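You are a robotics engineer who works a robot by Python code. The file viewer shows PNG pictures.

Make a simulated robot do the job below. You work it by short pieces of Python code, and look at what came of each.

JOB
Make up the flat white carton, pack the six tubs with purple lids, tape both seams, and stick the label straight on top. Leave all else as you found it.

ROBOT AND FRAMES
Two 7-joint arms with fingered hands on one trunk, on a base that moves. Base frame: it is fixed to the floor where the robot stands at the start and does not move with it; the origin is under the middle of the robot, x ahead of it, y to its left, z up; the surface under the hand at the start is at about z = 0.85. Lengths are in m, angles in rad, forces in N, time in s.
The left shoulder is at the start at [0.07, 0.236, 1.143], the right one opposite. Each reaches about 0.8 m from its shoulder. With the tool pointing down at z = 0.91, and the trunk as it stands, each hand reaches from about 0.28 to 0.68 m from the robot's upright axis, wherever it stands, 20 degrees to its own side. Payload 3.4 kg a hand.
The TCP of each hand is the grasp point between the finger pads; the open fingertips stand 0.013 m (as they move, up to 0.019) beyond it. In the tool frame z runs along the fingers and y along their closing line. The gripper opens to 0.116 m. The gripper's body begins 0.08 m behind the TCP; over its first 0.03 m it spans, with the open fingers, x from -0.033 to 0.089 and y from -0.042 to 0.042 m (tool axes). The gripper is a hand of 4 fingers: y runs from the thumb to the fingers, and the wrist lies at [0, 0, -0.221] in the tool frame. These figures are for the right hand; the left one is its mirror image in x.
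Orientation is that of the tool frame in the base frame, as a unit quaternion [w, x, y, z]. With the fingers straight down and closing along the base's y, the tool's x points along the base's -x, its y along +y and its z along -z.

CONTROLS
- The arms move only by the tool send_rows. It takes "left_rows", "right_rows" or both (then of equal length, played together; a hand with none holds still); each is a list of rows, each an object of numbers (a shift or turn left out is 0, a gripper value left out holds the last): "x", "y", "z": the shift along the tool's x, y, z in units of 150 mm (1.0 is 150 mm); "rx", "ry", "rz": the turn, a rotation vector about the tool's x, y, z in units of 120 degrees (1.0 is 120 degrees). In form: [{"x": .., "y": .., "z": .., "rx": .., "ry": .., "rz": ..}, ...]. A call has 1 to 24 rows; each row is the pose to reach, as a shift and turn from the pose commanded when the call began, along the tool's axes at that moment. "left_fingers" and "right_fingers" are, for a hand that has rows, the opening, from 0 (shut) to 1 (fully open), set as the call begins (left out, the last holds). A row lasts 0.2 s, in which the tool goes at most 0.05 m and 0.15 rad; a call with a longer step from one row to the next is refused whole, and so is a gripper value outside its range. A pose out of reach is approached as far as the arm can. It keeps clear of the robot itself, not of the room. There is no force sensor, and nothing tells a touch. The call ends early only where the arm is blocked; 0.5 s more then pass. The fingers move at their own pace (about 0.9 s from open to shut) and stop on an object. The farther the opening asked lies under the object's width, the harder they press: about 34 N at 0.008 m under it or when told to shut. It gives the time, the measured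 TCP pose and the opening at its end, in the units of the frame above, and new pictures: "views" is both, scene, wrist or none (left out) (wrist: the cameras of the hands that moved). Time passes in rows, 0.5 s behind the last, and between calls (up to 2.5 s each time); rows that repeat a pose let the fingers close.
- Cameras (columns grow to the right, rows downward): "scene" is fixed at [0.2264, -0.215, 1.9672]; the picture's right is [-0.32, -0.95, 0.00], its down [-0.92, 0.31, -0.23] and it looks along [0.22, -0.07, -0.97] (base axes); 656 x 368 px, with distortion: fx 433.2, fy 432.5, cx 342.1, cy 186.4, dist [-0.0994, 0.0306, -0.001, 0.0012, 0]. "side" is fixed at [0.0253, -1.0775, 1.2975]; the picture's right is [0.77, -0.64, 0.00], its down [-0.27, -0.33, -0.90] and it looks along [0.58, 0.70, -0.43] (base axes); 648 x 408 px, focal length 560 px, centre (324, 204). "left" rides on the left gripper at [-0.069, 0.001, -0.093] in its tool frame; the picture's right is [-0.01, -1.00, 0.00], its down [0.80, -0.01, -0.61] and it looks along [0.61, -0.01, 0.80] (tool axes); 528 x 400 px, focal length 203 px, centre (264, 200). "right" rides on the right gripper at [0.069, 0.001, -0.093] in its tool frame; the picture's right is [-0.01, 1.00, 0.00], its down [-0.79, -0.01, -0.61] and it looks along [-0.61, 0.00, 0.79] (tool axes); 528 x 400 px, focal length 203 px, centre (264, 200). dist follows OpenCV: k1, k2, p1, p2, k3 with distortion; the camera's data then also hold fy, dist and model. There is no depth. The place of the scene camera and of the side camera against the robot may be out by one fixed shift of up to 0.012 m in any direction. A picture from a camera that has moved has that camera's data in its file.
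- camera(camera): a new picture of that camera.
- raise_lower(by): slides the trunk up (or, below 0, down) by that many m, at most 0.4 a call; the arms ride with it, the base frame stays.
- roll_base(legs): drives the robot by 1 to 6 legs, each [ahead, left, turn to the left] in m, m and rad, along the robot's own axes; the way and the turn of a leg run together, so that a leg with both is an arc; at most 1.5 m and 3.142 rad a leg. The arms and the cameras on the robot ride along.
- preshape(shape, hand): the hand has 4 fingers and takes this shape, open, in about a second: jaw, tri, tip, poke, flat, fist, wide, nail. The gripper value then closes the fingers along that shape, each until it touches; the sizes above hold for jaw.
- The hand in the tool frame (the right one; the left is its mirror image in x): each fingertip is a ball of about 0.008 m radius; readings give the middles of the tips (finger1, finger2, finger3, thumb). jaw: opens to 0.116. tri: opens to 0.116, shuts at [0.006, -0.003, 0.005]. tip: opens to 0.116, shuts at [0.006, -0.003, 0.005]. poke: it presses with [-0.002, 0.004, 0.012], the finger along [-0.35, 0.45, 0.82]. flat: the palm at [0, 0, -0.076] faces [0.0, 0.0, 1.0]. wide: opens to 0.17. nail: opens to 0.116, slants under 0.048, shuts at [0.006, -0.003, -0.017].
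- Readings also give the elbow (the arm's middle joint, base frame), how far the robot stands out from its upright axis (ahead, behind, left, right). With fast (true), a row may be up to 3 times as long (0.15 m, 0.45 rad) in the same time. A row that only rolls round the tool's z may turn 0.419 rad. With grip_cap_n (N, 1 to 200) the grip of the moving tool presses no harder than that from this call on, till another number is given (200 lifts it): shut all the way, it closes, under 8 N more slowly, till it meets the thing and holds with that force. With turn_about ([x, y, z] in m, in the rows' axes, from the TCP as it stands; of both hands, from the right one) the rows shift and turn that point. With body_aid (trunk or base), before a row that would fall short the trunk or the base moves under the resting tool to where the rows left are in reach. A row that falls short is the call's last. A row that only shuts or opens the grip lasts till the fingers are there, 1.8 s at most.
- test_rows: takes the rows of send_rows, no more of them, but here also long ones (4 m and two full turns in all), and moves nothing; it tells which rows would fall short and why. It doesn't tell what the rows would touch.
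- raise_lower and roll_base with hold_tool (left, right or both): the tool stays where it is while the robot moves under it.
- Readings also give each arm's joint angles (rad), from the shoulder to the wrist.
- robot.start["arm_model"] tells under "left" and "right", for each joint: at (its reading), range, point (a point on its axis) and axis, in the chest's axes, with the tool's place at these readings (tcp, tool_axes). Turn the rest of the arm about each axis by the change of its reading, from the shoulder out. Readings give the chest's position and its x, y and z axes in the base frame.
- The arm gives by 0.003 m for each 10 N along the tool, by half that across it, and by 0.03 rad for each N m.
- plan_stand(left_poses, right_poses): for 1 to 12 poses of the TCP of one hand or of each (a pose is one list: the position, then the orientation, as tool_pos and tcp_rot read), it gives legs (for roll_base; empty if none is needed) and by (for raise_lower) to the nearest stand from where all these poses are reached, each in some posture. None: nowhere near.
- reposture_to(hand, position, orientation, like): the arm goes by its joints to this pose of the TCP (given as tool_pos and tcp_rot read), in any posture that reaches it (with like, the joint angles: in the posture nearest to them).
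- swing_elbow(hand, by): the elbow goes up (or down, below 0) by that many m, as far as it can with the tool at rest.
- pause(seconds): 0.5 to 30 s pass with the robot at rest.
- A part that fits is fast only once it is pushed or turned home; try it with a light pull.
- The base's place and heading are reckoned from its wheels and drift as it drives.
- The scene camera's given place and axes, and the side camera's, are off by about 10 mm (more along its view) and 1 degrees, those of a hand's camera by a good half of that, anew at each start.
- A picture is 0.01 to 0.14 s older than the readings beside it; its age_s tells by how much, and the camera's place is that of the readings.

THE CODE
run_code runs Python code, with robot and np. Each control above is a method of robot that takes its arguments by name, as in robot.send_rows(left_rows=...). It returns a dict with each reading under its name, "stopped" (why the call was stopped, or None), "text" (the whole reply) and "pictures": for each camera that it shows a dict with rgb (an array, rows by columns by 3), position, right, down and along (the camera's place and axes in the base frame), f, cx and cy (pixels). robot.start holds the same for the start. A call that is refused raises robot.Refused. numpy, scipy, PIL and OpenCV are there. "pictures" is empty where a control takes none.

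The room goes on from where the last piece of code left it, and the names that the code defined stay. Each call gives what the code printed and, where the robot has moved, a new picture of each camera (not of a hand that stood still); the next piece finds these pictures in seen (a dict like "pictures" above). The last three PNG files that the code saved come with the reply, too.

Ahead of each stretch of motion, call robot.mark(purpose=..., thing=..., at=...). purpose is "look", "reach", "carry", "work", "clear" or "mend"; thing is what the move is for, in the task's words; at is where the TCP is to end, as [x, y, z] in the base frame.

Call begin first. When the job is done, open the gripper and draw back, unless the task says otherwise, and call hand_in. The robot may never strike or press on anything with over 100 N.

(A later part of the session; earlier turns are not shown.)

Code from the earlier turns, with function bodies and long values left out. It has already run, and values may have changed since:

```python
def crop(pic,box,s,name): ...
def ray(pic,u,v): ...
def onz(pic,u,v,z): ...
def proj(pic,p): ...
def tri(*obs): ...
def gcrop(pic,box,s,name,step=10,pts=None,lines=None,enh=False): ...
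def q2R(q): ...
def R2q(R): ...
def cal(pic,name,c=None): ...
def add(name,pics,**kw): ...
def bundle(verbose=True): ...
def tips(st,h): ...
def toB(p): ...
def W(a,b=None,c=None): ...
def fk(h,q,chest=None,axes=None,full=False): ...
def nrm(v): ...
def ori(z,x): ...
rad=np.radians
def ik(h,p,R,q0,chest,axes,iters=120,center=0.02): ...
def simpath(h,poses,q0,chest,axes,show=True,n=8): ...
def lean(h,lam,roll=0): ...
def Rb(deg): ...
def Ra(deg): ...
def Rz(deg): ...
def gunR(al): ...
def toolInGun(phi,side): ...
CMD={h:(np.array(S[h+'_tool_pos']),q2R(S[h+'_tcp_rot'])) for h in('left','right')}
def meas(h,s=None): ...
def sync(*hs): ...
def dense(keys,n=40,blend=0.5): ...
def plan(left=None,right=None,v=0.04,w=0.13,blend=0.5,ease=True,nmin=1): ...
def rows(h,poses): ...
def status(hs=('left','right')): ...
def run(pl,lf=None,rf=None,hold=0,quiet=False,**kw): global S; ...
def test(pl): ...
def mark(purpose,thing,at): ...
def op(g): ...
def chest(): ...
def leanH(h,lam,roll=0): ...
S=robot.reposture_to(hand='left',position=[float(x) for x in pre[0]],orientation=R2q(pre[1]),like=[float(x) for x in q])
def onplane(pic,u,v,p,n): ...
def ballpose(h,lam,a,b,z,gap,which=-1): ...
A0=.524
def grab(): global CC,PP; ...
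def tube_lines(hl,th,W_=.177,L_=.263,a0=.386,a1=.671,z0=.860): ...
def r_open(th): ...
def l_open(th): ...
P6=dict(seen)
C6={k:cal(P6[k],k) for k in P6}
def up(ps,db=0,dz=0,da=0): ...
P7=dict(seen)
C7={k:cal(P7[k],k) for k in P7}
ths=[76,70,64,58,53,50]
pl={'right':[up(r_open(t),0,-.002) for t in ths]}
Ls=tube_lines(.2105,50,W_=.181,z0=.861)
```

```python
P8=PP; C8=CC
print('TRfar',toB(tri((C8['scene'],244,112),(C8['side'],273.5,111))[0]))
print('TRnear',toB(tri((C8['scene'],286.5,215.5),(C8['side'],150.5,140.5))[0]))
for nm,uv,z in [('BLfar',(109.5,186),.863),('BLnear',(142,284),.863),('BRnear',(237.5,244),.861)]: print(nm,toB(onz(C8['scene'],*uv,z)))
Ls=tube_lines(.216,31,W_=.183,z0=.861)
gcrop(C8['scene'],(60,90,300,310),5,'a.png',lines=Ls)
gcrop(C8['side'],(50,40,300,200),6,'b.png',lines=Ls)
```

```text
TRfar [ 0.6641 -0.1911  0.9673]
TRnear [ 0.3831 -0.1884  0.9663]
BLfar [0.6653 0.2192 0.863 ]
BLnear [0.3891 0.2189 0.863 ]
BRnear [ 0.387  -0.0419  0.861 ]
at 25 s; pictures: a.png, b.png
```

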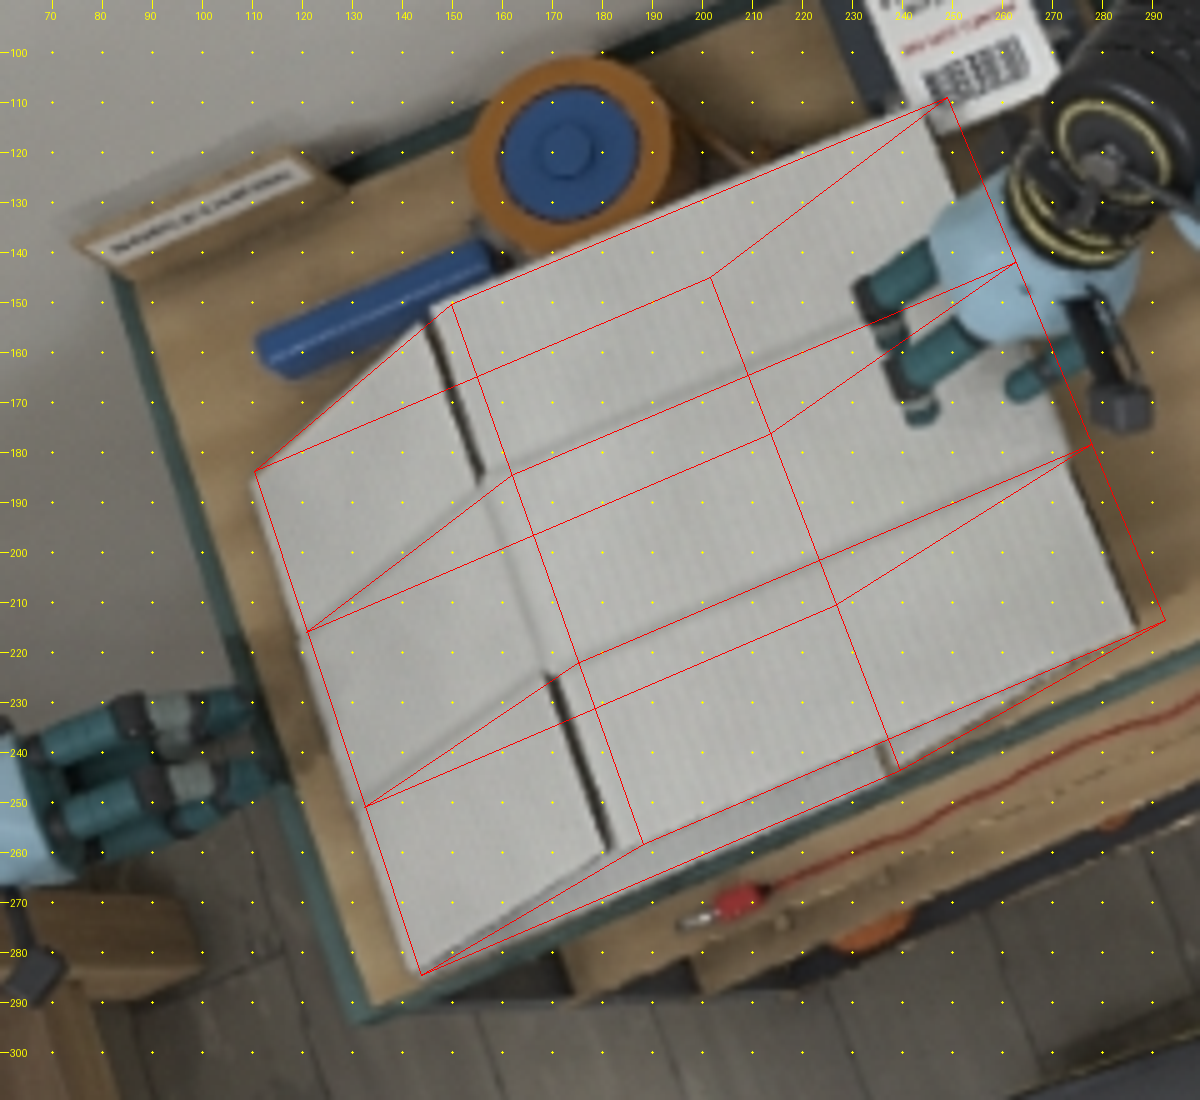

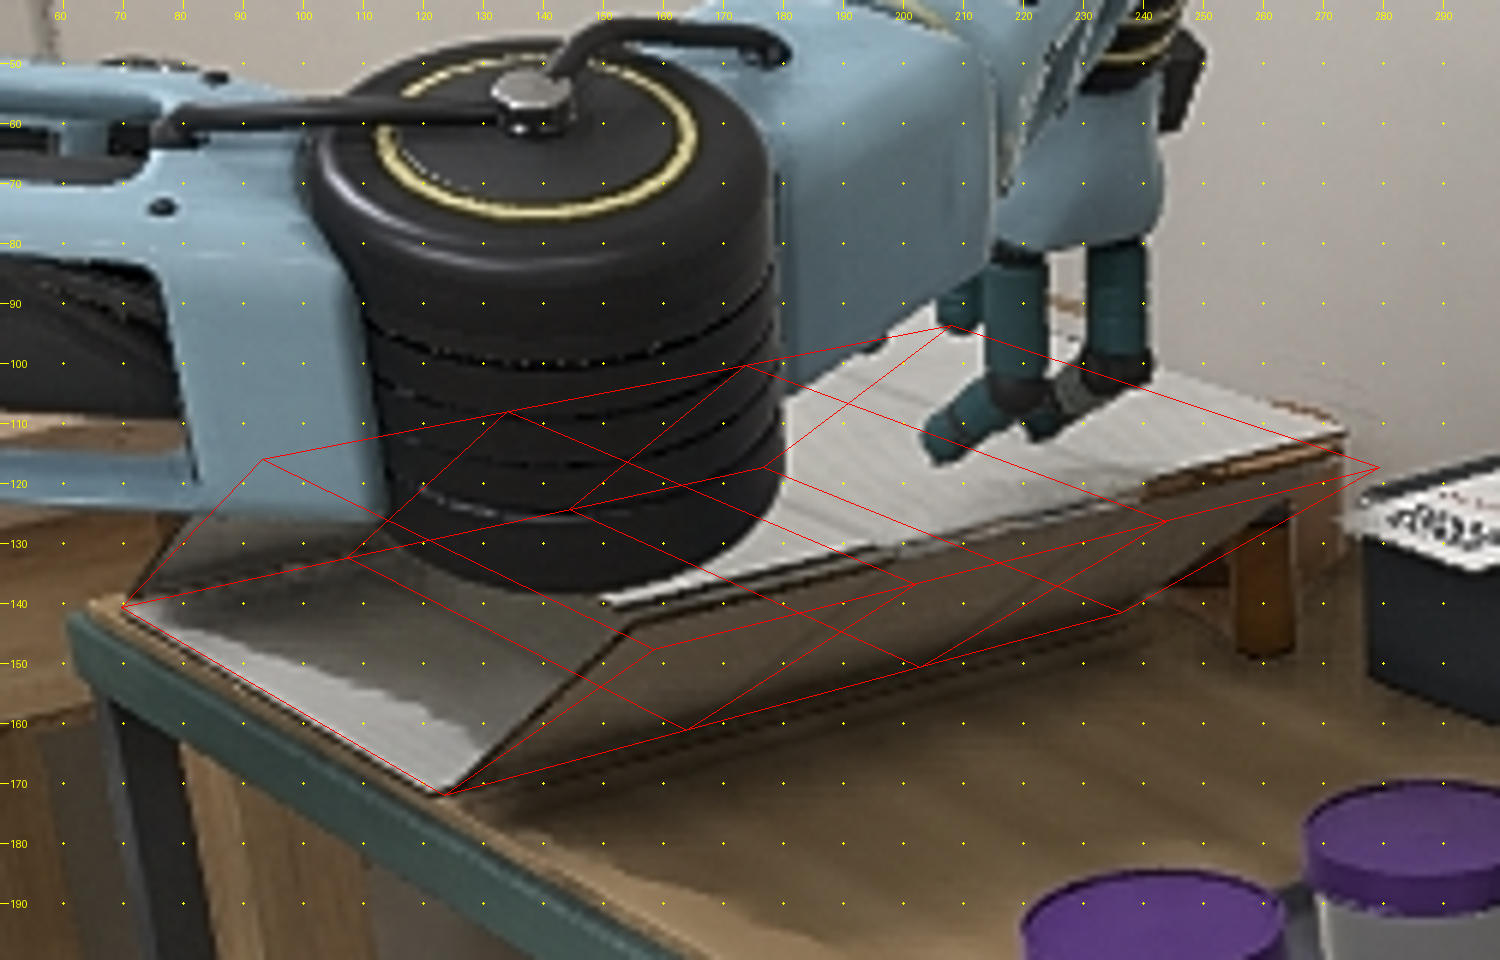

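```python
HR=np.array([-.045,.861]); HL=np.array([.217,.861]); GR=.045
def r_arc(th,s=.158,clear=0):
    t=rad(th); c=HR+s*np.array([-np.cos(t),np.sin(t)])+(.012+clear)*np.array([-np.sin(t),-np.cos(t)])
    return ballpose('right',np.interp(th,[35,90,140],[50,45,42]),A0,c[0],c[1],GR)
def l_arc(th):
    th=max(th,104); t=rad(th); lam=np.interp(th,[104,140],[69,92]); hz=np.interp(th,[104,140],[.050,.062])
    x=(hz*np.cos(t)-.0115)/np.sin(t)
    return ballpose('left',lam,A0,HL[0]-x,HL[1]+hz,.004,which=1)
app=plan(right=[ballpose('right',42,A0,-.222,.985,GR),ballpose('right',50,A0,-.218,.943,GR),r_arc(33,clear=.002)],v=.03,ease=False)['right']
ths=[40,50,61,72,83,94,105,116,126,134,138,138,138,132,122,111,102,97]
pl={'right':app+[r_arc(t) for t in ths],'left':[CMD['left']]*len(app)+[l_arc(max(ths[:i+1])) for i in range(len(ths))]}
test(pl); print(toB(pl['left'][-1][0]),toB(l_arc(104)[0]))
mark('work','flat white carton: over-bend its creases and square it',pl['right'][-1][0])
run(pl,rf=op(GR))
grab()
Ls=tube_lines(.217,97,W_=.181,z0=.861)
gcrop(CC['scene'],(20,90,300,320),5,'a.png',lines=Ls)
gcrop(CC['side'],(20,40,300,200),5,'b.png',lines=Ls)
```

```text
22 rows: every row is in reach
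left fingertips at the last pose, as now bent (base frame): [[0.474, 0.349, 0.922], [0.512, 0.353, 0.922], [0.512, 0.353, 0.902], [0.474, 0.35, 0.902]]
right fingertips at the last pose, as now bent (base frame): [[0.502, 0.049, 1.059], [0.54, 0.053, 1.059], [0.543, 0.017, 1.025], [0.507, 0.014, 1.024]]
[0.524  0.3072 0.9123] [0.524  0.2496 0.9035]
22 rows
R B [ 0.5231 -0.0193  1.0455] err mm [-0.9  0.1  1.2] rot [-0.002 -0.002 -0.002] open 0.0457 q [ 1.42  0.45 -1.15  1.39 -1.24  1.32  2.38] elb [ 0.3  -0.36  1.12]
L B [0.5243 0.3068 0.9118] err mm [ 0.3 -0.4 -0.5] rot [0.006 0.    0.003] open 0.0034 q [ 0.82  0.87 -0.87  0.55 -0.43  1.89  1.2 ] elb [0.26 0.41 1.03]
t 30.3 stopped None chest [0.004  0.0012 1.143 ]
at 30 s; pictures: scene, right, left, side, a.png, b.png
```

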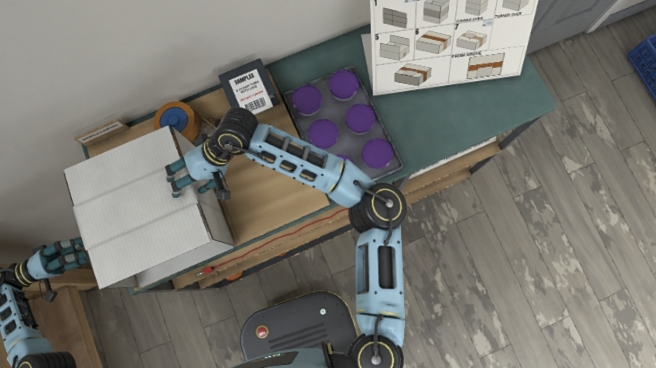

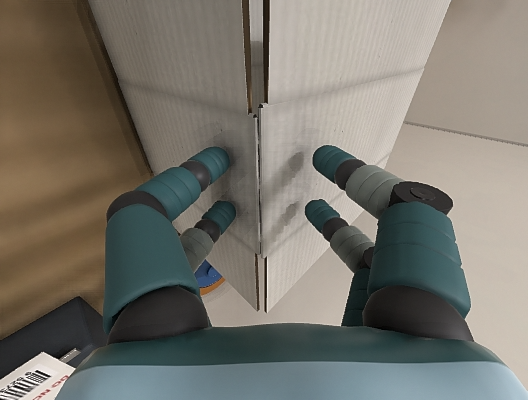

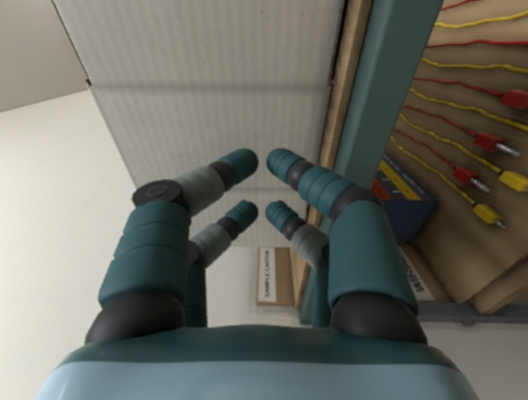

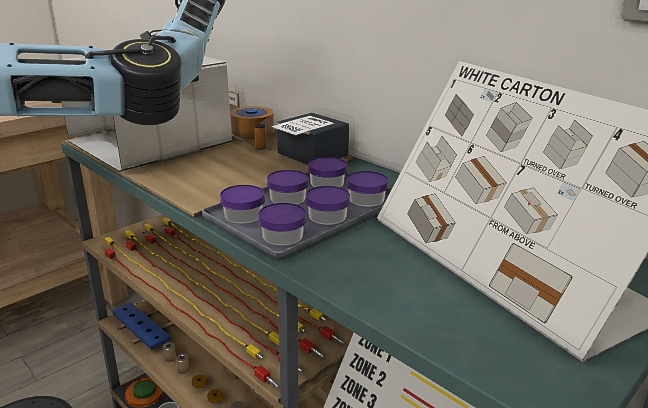

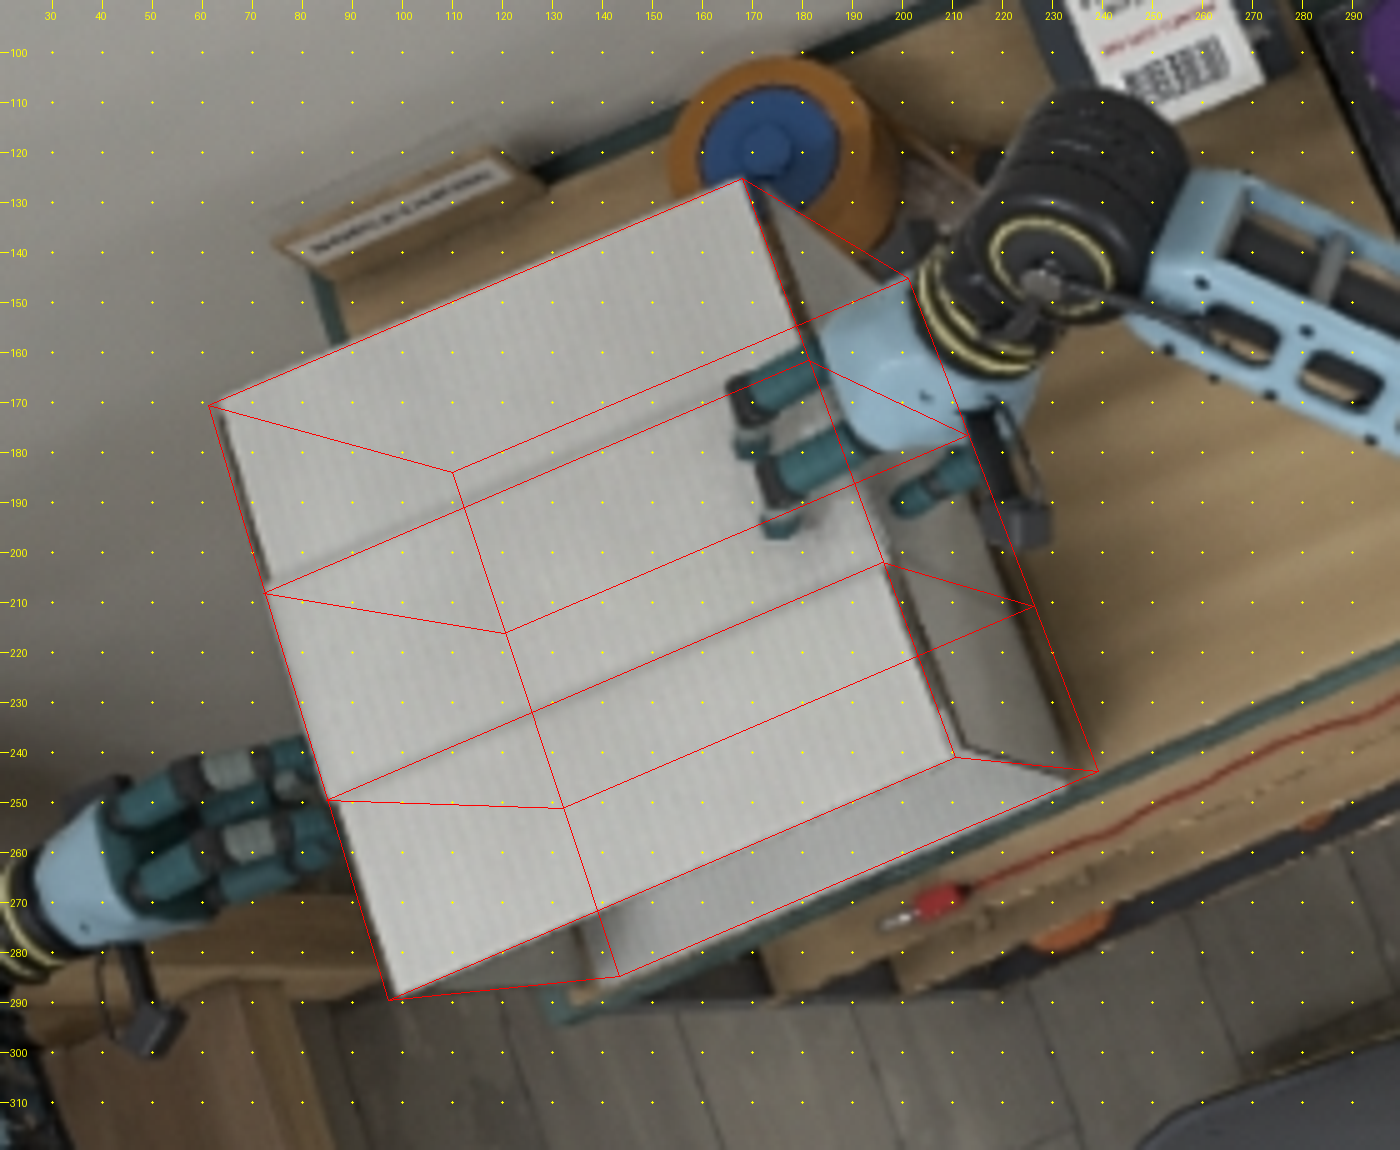

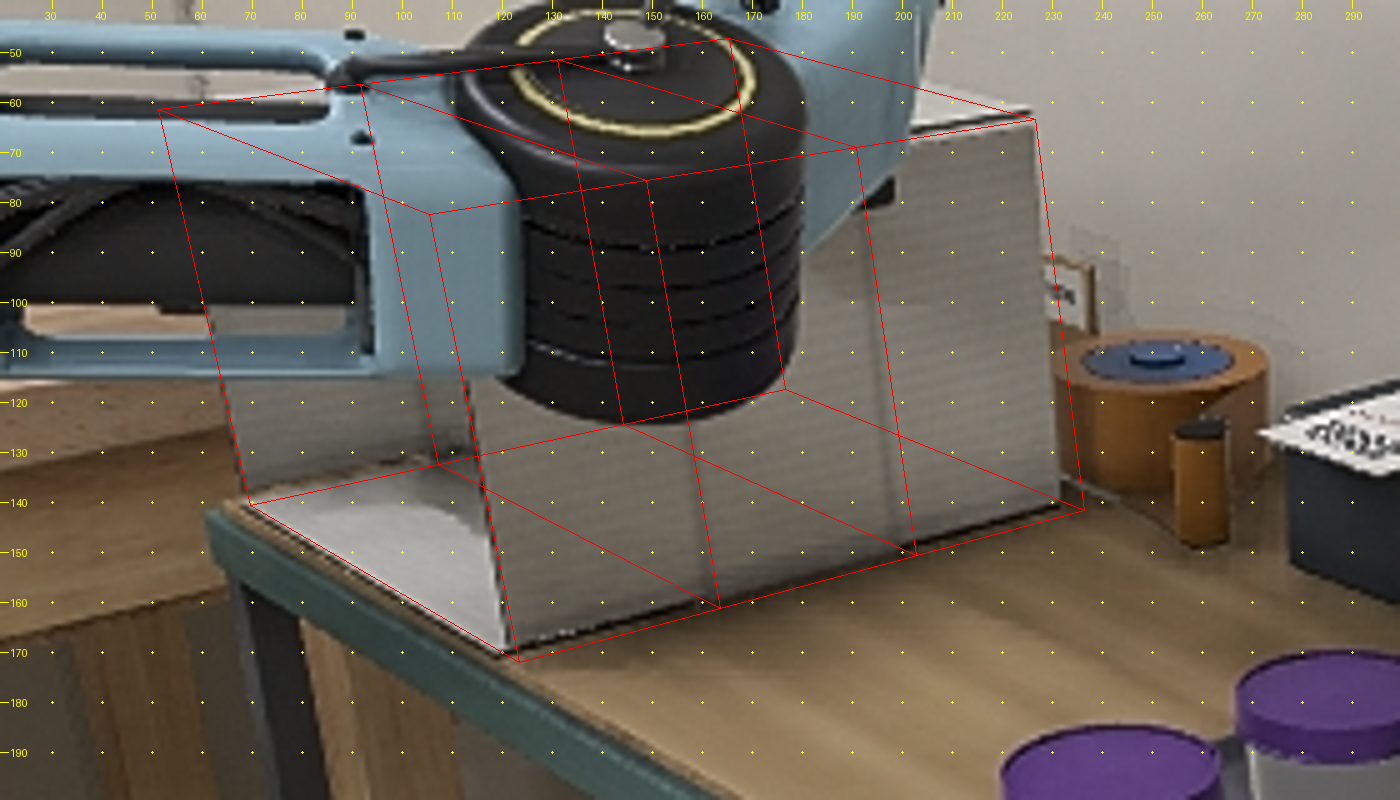

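```python
P9=PP; C9=CC
for nm,uv,z in [('BLnear',(138.5,286),.860),('BRnear',(234,246),.860)]: print(nm,toB(onz(C9['scene'],*uv,z)))
print(toB(onz(C9['side'],119,170.5,.858)), toB(tips(S,'right')))
def sidepose(h,a,b,z,rot=0,lam=90):
    "fingertip plane centre (ball centres) at (a,b,z), hand pointing inward, turned by rot about the bench's b axis"
    R=Rb(rot)@leanH(h,lam); return W(a,b,z)-R[:,2]*.005,R
A1=.527
pl=plan(right=[ballpose('right',72,A0,-.0385,1.018,GR),ballpose('right',93,A0,-.040,1.0,GR),sidepose('right',A1,-.046,.956,lam=92),sidepose('right',A1,-.0415,.951)],
        left=[sidepose('left',A1,.29,.935),sidepose('left',A1,.27,.951),sidepose('left',A1,.25,.951),sidepose('left',A1,.2375,.951)],v=.025,w=.12,blend=.4)
test(pl)
mark('reach','carton tube: both end walls',pl['right'][-1][0])
run(pl,lf=op(GR),hold=1)
for h in('left','right'): print(toB(tips(S,h)))
```

```text
BLnear [0.3885 0.2303 0.86  ]
BRnear [ 0.386  -0.0317  0.86  ]
[ 0.3865 -0.0252  0.858 ] [[ 0.5042  0.0054  1.0631]
 [ 0.5422  0.0059  1.0626]
 [ 0.5424 -0.0393  1.0203]
 [ 0.5045 -0.038   1.0201]]
12 rows: every row is in reach
left fingertips at the last pose, as now bent (base frame): [[0.483, 0.286, 0.961], [0.521, 0.29, 0.961], [0.521, 0.289, 0.941], [0.483, 0.285, 0.941]]
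right fingertips at the last pose, as now bent (base frame): [[0.509, 0.007, 0.982], [0.547, 0.01, 0.982], [0.547, 0.009, 0.921], [0.511, 0.007, 0.921]]
13 rows
L B [0.5268 0.2445 0.9515] err mm [-0.2  2.   0.5] rot [ 0.001 -0.001  0.004] open 0.0452 q [ 0.69  1.03 -0.82  1.06 -0.34  1.56  1.33] elb [0.23 0.44 1.03]
R B [ 0.5267 -0.0483  0.9516] err mm [-0.3 -1.8  0.6] rot [ 0.007 -0.005  0.002] open 0.0462 q [ 0.78  0.44 -0.81  1.16 -0.76  1.22  1.55] elb [ 0.23 -0.36  0.98]
t 33.4 stopped None chest [0.0035 0.0013 1.143 ]
[[0.508  0.2405 0.9809]
 [0.5462 0.241  0.9816]
 [0.5462 0.24   0.9205]
 [0.5075 0.2403 0.9212]]
[[ 0.5075 -0.0432  0.9823]
 [ 0.5455 -0.0436  0.9838]
 [ 0.545  -0.0447  0.9216]
 [ 0.5085 -0.0433  0.9212]]
at 33 s; pictures: scene, right, left, side
```

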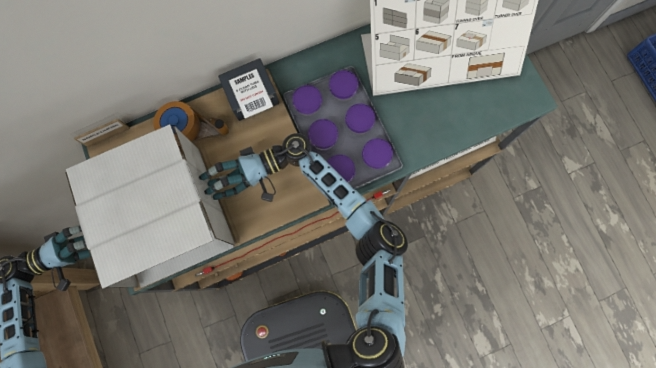

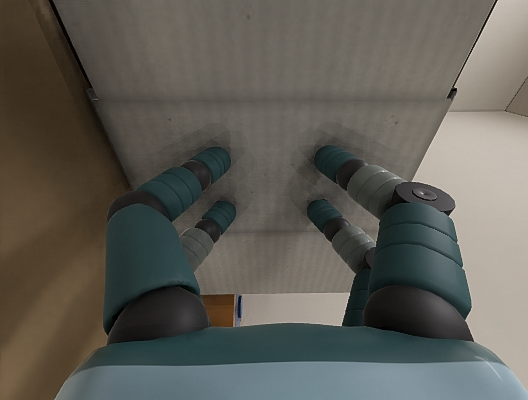

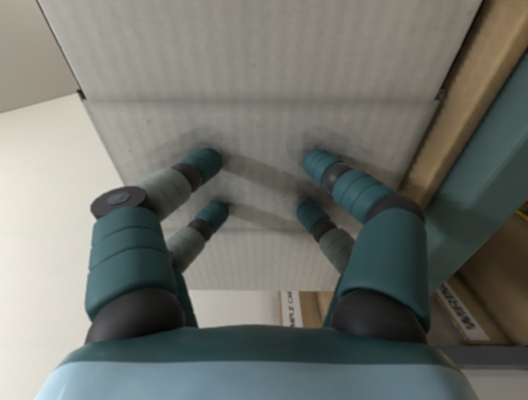

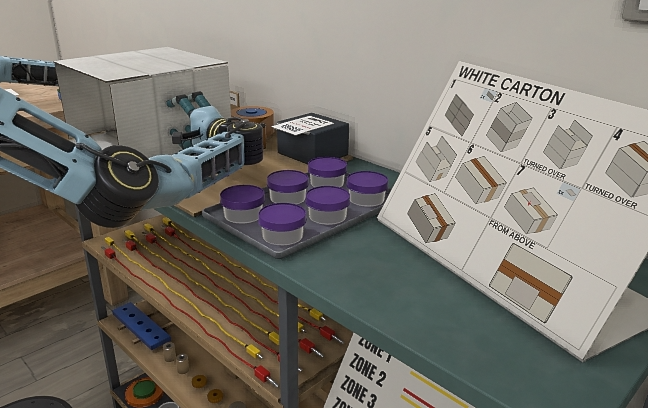

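```python
SEP=.2765
def both(a,bc,z,rot,sep=None,lam=90):
    sep=SEP if sep is None else sep
    return sidepose('left',a,bc+sep/2,z,rot,lam),sidepose('right',a,bc-sep/2,z,rot,lam)
ks=[both(.527,.098,.962,0),both(.525,.095,.99,-4),both(.52,.07,1.03,-22),both(.52,.03,1.045,-48),both(.525,-.005,1.04,-74),both(.53,-.018,1.022,-89),both(.53,-.02,1.006,-90),both(.53,-.02,1.0005,-90)]
pl=plan(left=[k[0] for k in ks],right=[k[1] for k in ks],v=.025,w=.11,blend=.8)
test(pl)
for (p,R) in pl['right']:
    phi=np.arctan2(toB(R[:,0])[2]*-1,-toB(R[:,0])[0]); print(round(np.degrees(phi)),round(p[2]-.1425*np.sin(phi)-.094*np.cos(phi)-.857,3),end='; ')
mark('carry','carton tube: stand it on end',pl['right'][-1][0])
run(pl)
```

```text
17 rows: every row is in reach
left fingertips at the last pose, as now bent (base frame): [[0.486, 0.167, 0.981], [0.486, 0.167, 1.019], [0.547, 0.171, 1.019], [0.546, 0.172, 0.981]]
right fingertips at the last pose, as now bent (base frame): [[0.512, -0.111, 0.982], [0.511, -0.111, 1.02], [0.572, -0.106, 1.021], [0.572, -0.106, 0.984]]
1 0.013; 5 0.027; 11 0.029; 17 0.03; 23 0.028; 29 0.025; 35 0.022; 42 0.019; 48 0.017; 54 0.016; 60 0.015; 66 0.016; 72 0.018; 78 0.019; 85 0.019; 90 0.011; 90 0.001; 17 rows
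L B [0.5284 0.1251 1.0015] err mm [-1.6  1.9  1. ] rot [-0.003 -0.001 -0.001] open 0.0462 q [ 0.58  0.91 -0.58  1.44 -0.55  1.24  0.03] elb [0.23 0.42 1.01]
R B [ 0.5292 -0.1683  1.0009] err mm [-0.8 -5.   0.4] rot [ 0.001 -0.003  0.001] open 0.0462 q [ 0.77  0.52 -0.48  1.11 -0.87  1.53  0.12] elb [ 0.22 -0.38  0.99]
t 37.7 stopped None chest [ 0.0038 -0.0002  1.144 ]
at 38 s; pictures: scene, right, left, side
```

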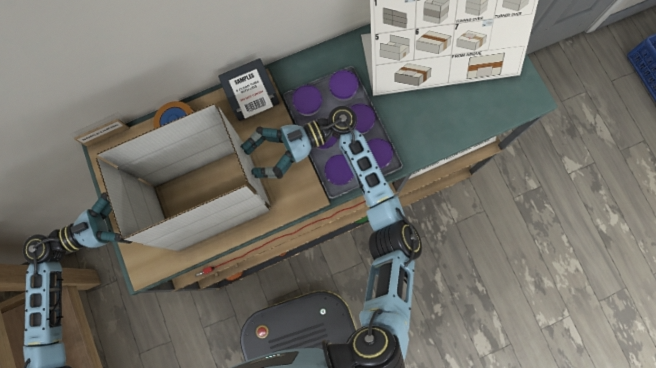

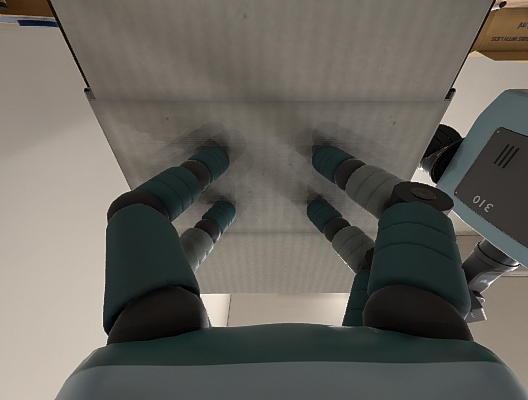

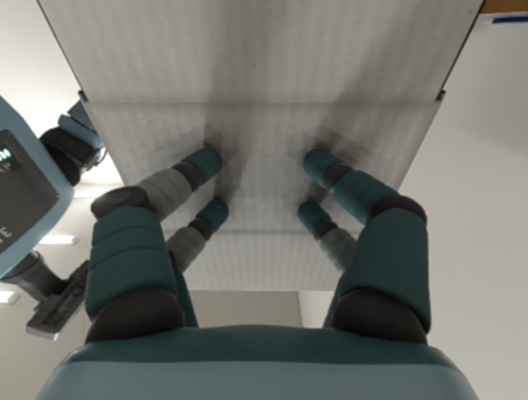

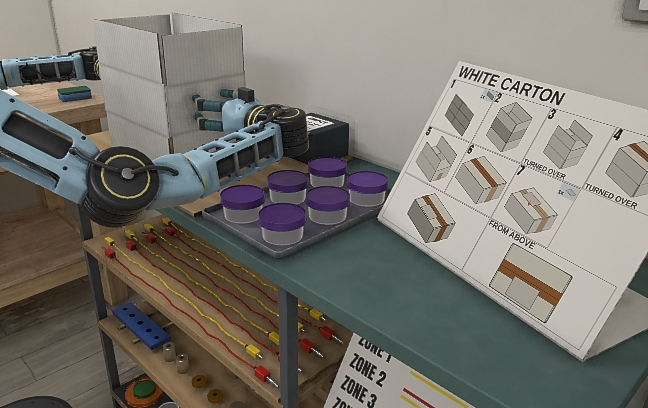

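```python
P10=dict(seen); C10={k:cal(P10[k],k) for k in P10}
def box_lines(ac,bc,zs=(.857,.948,1.050,1.141),La=.186,Lb=.268,yaw=0,shear=0):
    c=[np.array([sa*La/2+sb*Lb/2*np.sin(rad(shear)),sb*Lb/2*np.cos(rad(shear))]) for sa,sb in((-1,-1),(1,-1),(1,1),(-1,1))]
    Ry=np.array([[np.cos(rad(yaw)),-np.sin(rad(yaw))],[np.sin(rad(yaw)),np.cos(rad(yaw))]]); c=[Ry@k+[ac,bc] for k in c]
    return [[W(*c[i%4],z) for i in range(5)] for z in zs]+[[W(*k,zs[0]),W(*k,zs[-1])] for k in c]
Ls=box_lines(.529,-.0215)
gcrop(C10['scene'],(80,90,300,270),6,'a.png',lines=Ls)
gcrop(C10['side'],(80,0,300,200),6,'b.png',lines=Ls)
gcrop(C10['right'],(50,0,528,330),3,'c.png',lines=[l[:2] for l in Ls[:4]]+Ls[4:6],step=20)
```

```text
at 38 s; pictures: a.png, b.png, c.png
```

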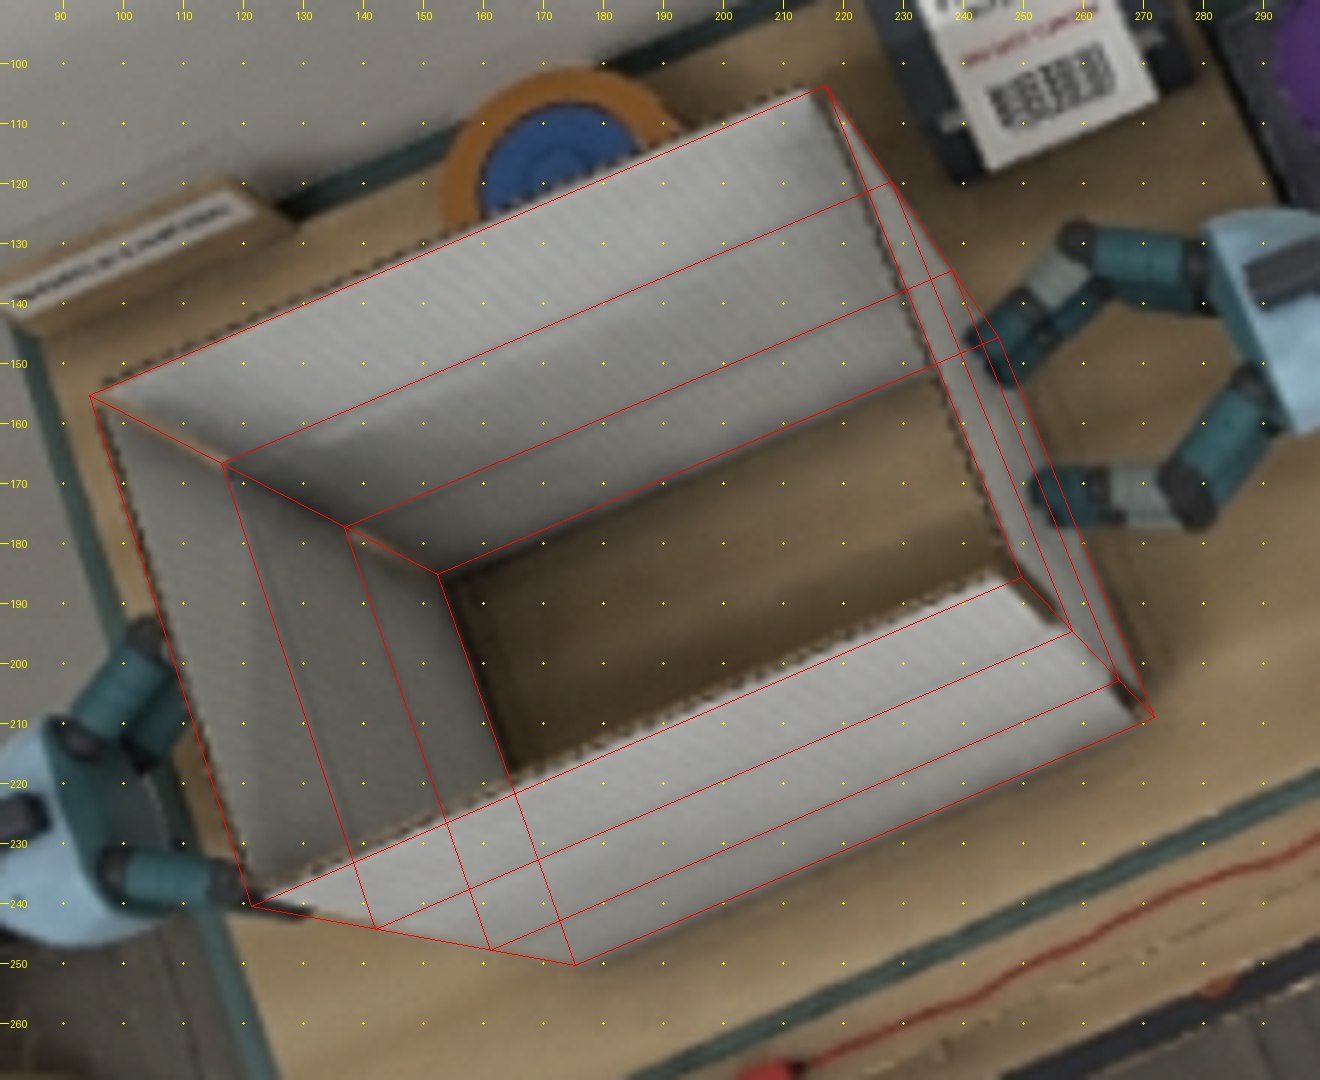

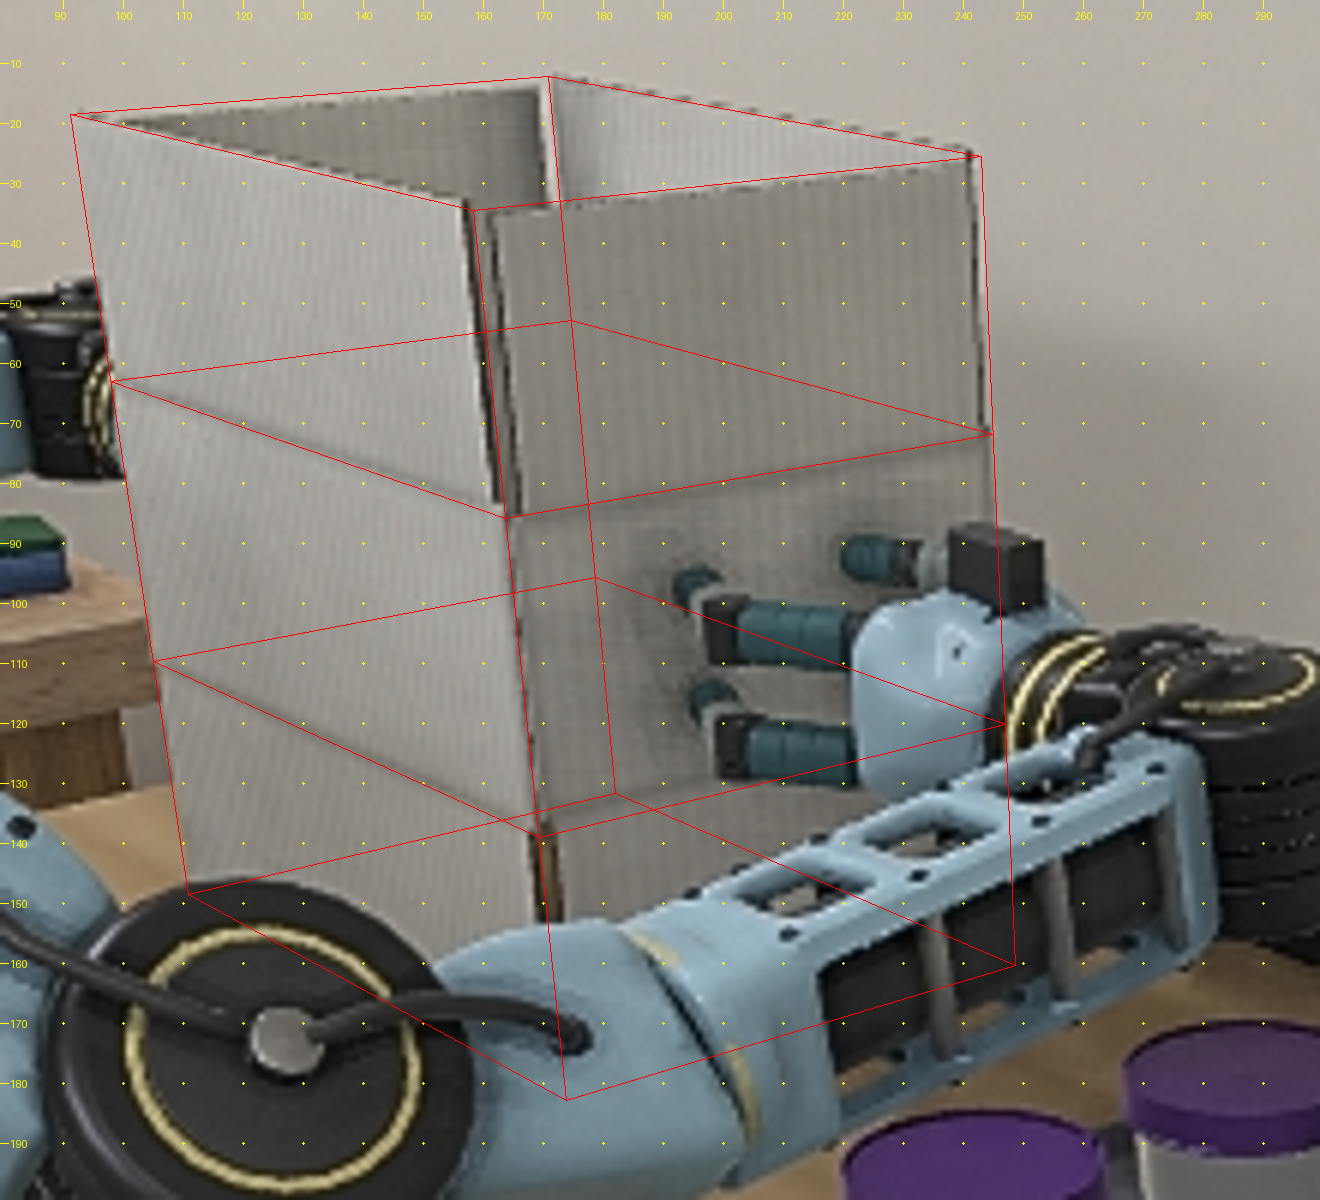

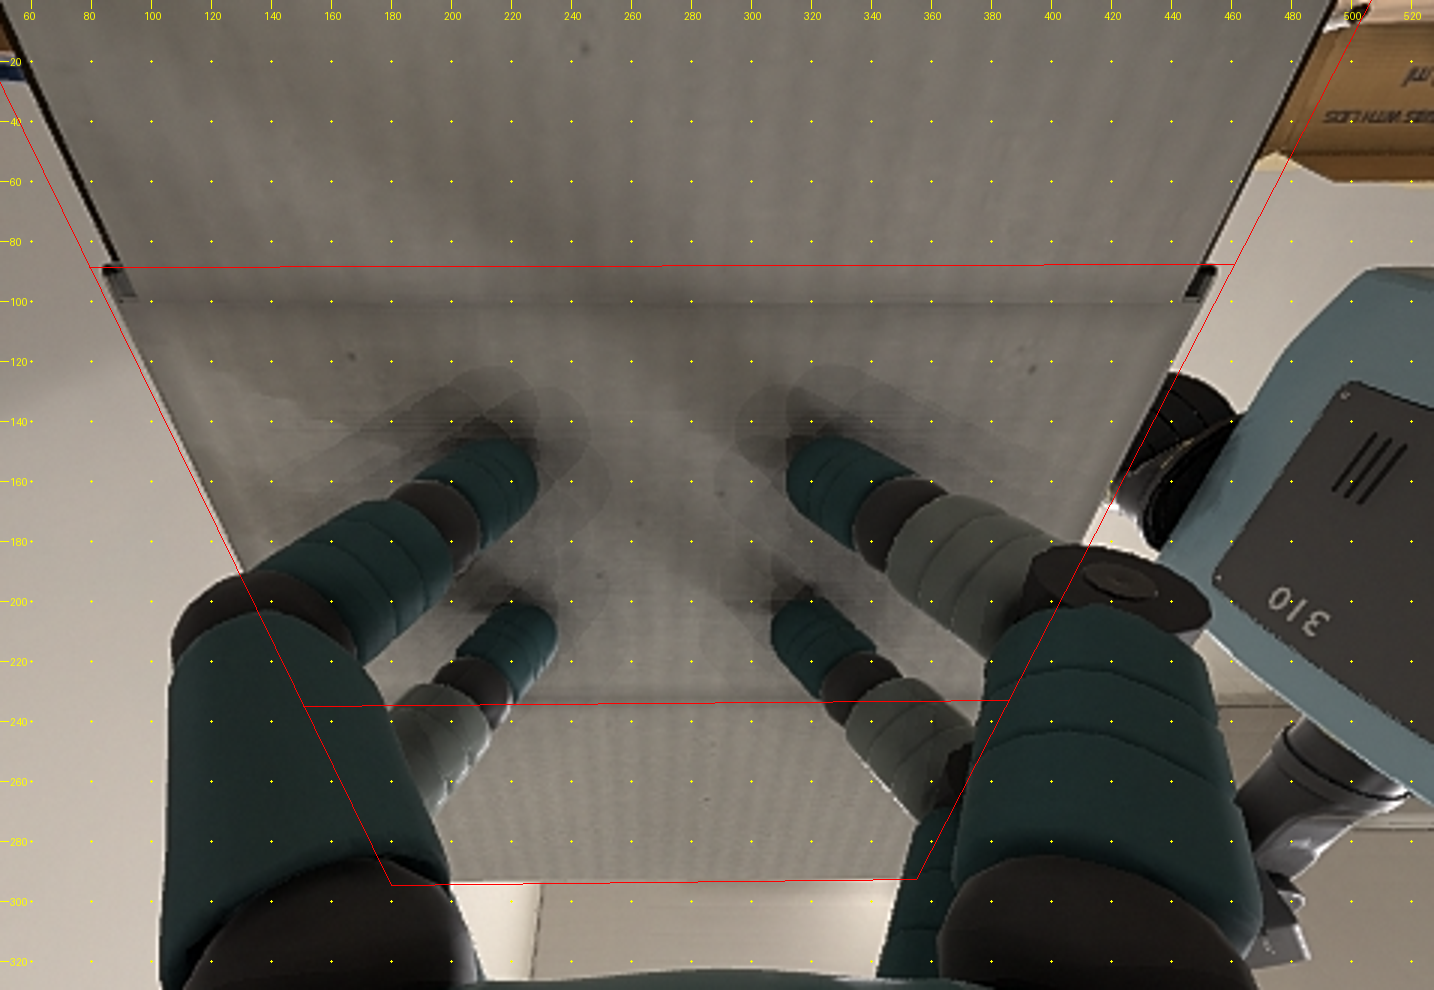

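```python
AC,BC=.529,-.0215
def outer(h,lam): return Rb(-90)@leanH(h,90) if lam==90 else Ra((90-lam)*(-1 if h=='right' else 1))@Rb(-90)@leanH(h,90)
def opose(h,a,b,z,lam):
    "camera on the outer side, jaws along a; (a,b,z)= centre of the four ball centres"
    R=outer(h,lam); return W(a,b,z)-R[:,2]*.005,R
print(toB(outer('right',30)[:,2]),toB(outer('left',30)[:,2]))
pl=plan(left=[opose('left',AC,BC+.146,1.0,90),opose('left',AC,BC+.165,1.02,88),opose('left',AC,BC+.168,1.105,72)],
        right=[opose('right',AC,BC-.146,1.0,90),opose('right',AC,BC-.165,1.02,88),opose('right',AC,BC-.168,1.105,72)],v=.022)
test(pl)
mark('reach','short flaps of the carton bottom',pl['right'][-1][0])
run(pl)
grab()
Ls=box_lines(.529,-.0215,La=.183)
gcrop(CC['scene'],(80,90,300,270),6,'a.png',lines=Ls)
gcrop(CC['side'],(80,0,300,200),6,'b.png',lines=Ls)
```

```text
[ 0.     0.5   -0.866] [ 0.    -0.5   -0.866]
7 rows: every row is in reach
left fingertips at the last pose, as now bent (base frame): [[0.482, 0.2, 1.087], [0.483, 0.188, 1.123], [0.544, 0.194, 1.123], [0.542, 0.206, 1.087]]
right fingertips at the last pose, as now bent (base frame): [[0.515, -0.147, 1.088], [0.512, -0.136, 1.124], [0.575, -0.131, 1.124], [0.576, -0.142, 1.088]]
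7 rows
L B [0.5284 0.1514 1.1068] err mm [-0.6  0.2  0.3] rot [-0.005  0.001 -0.001] open 0.0447 q [ 0.96  1.06 -0.64  1.54 -0.75  1.34  0.48] elb [0.25 0.44 1.08]
R B [ 0.5285 -0.1943  1.1061] err mm [-0.5  0.  -0.4] rot [-0.002  0.     0.002] open 0.0444 q [ 1.09  0.64 -0.54  1.21 -1.01  1.62  0.47] elb [ 0.25 -0.41  1.06]
t 40.2 stopped None chest [0.0029 0.0003 1.1422]
at 40 s; pictures: scene, right, left, side, a.png, b.png
```

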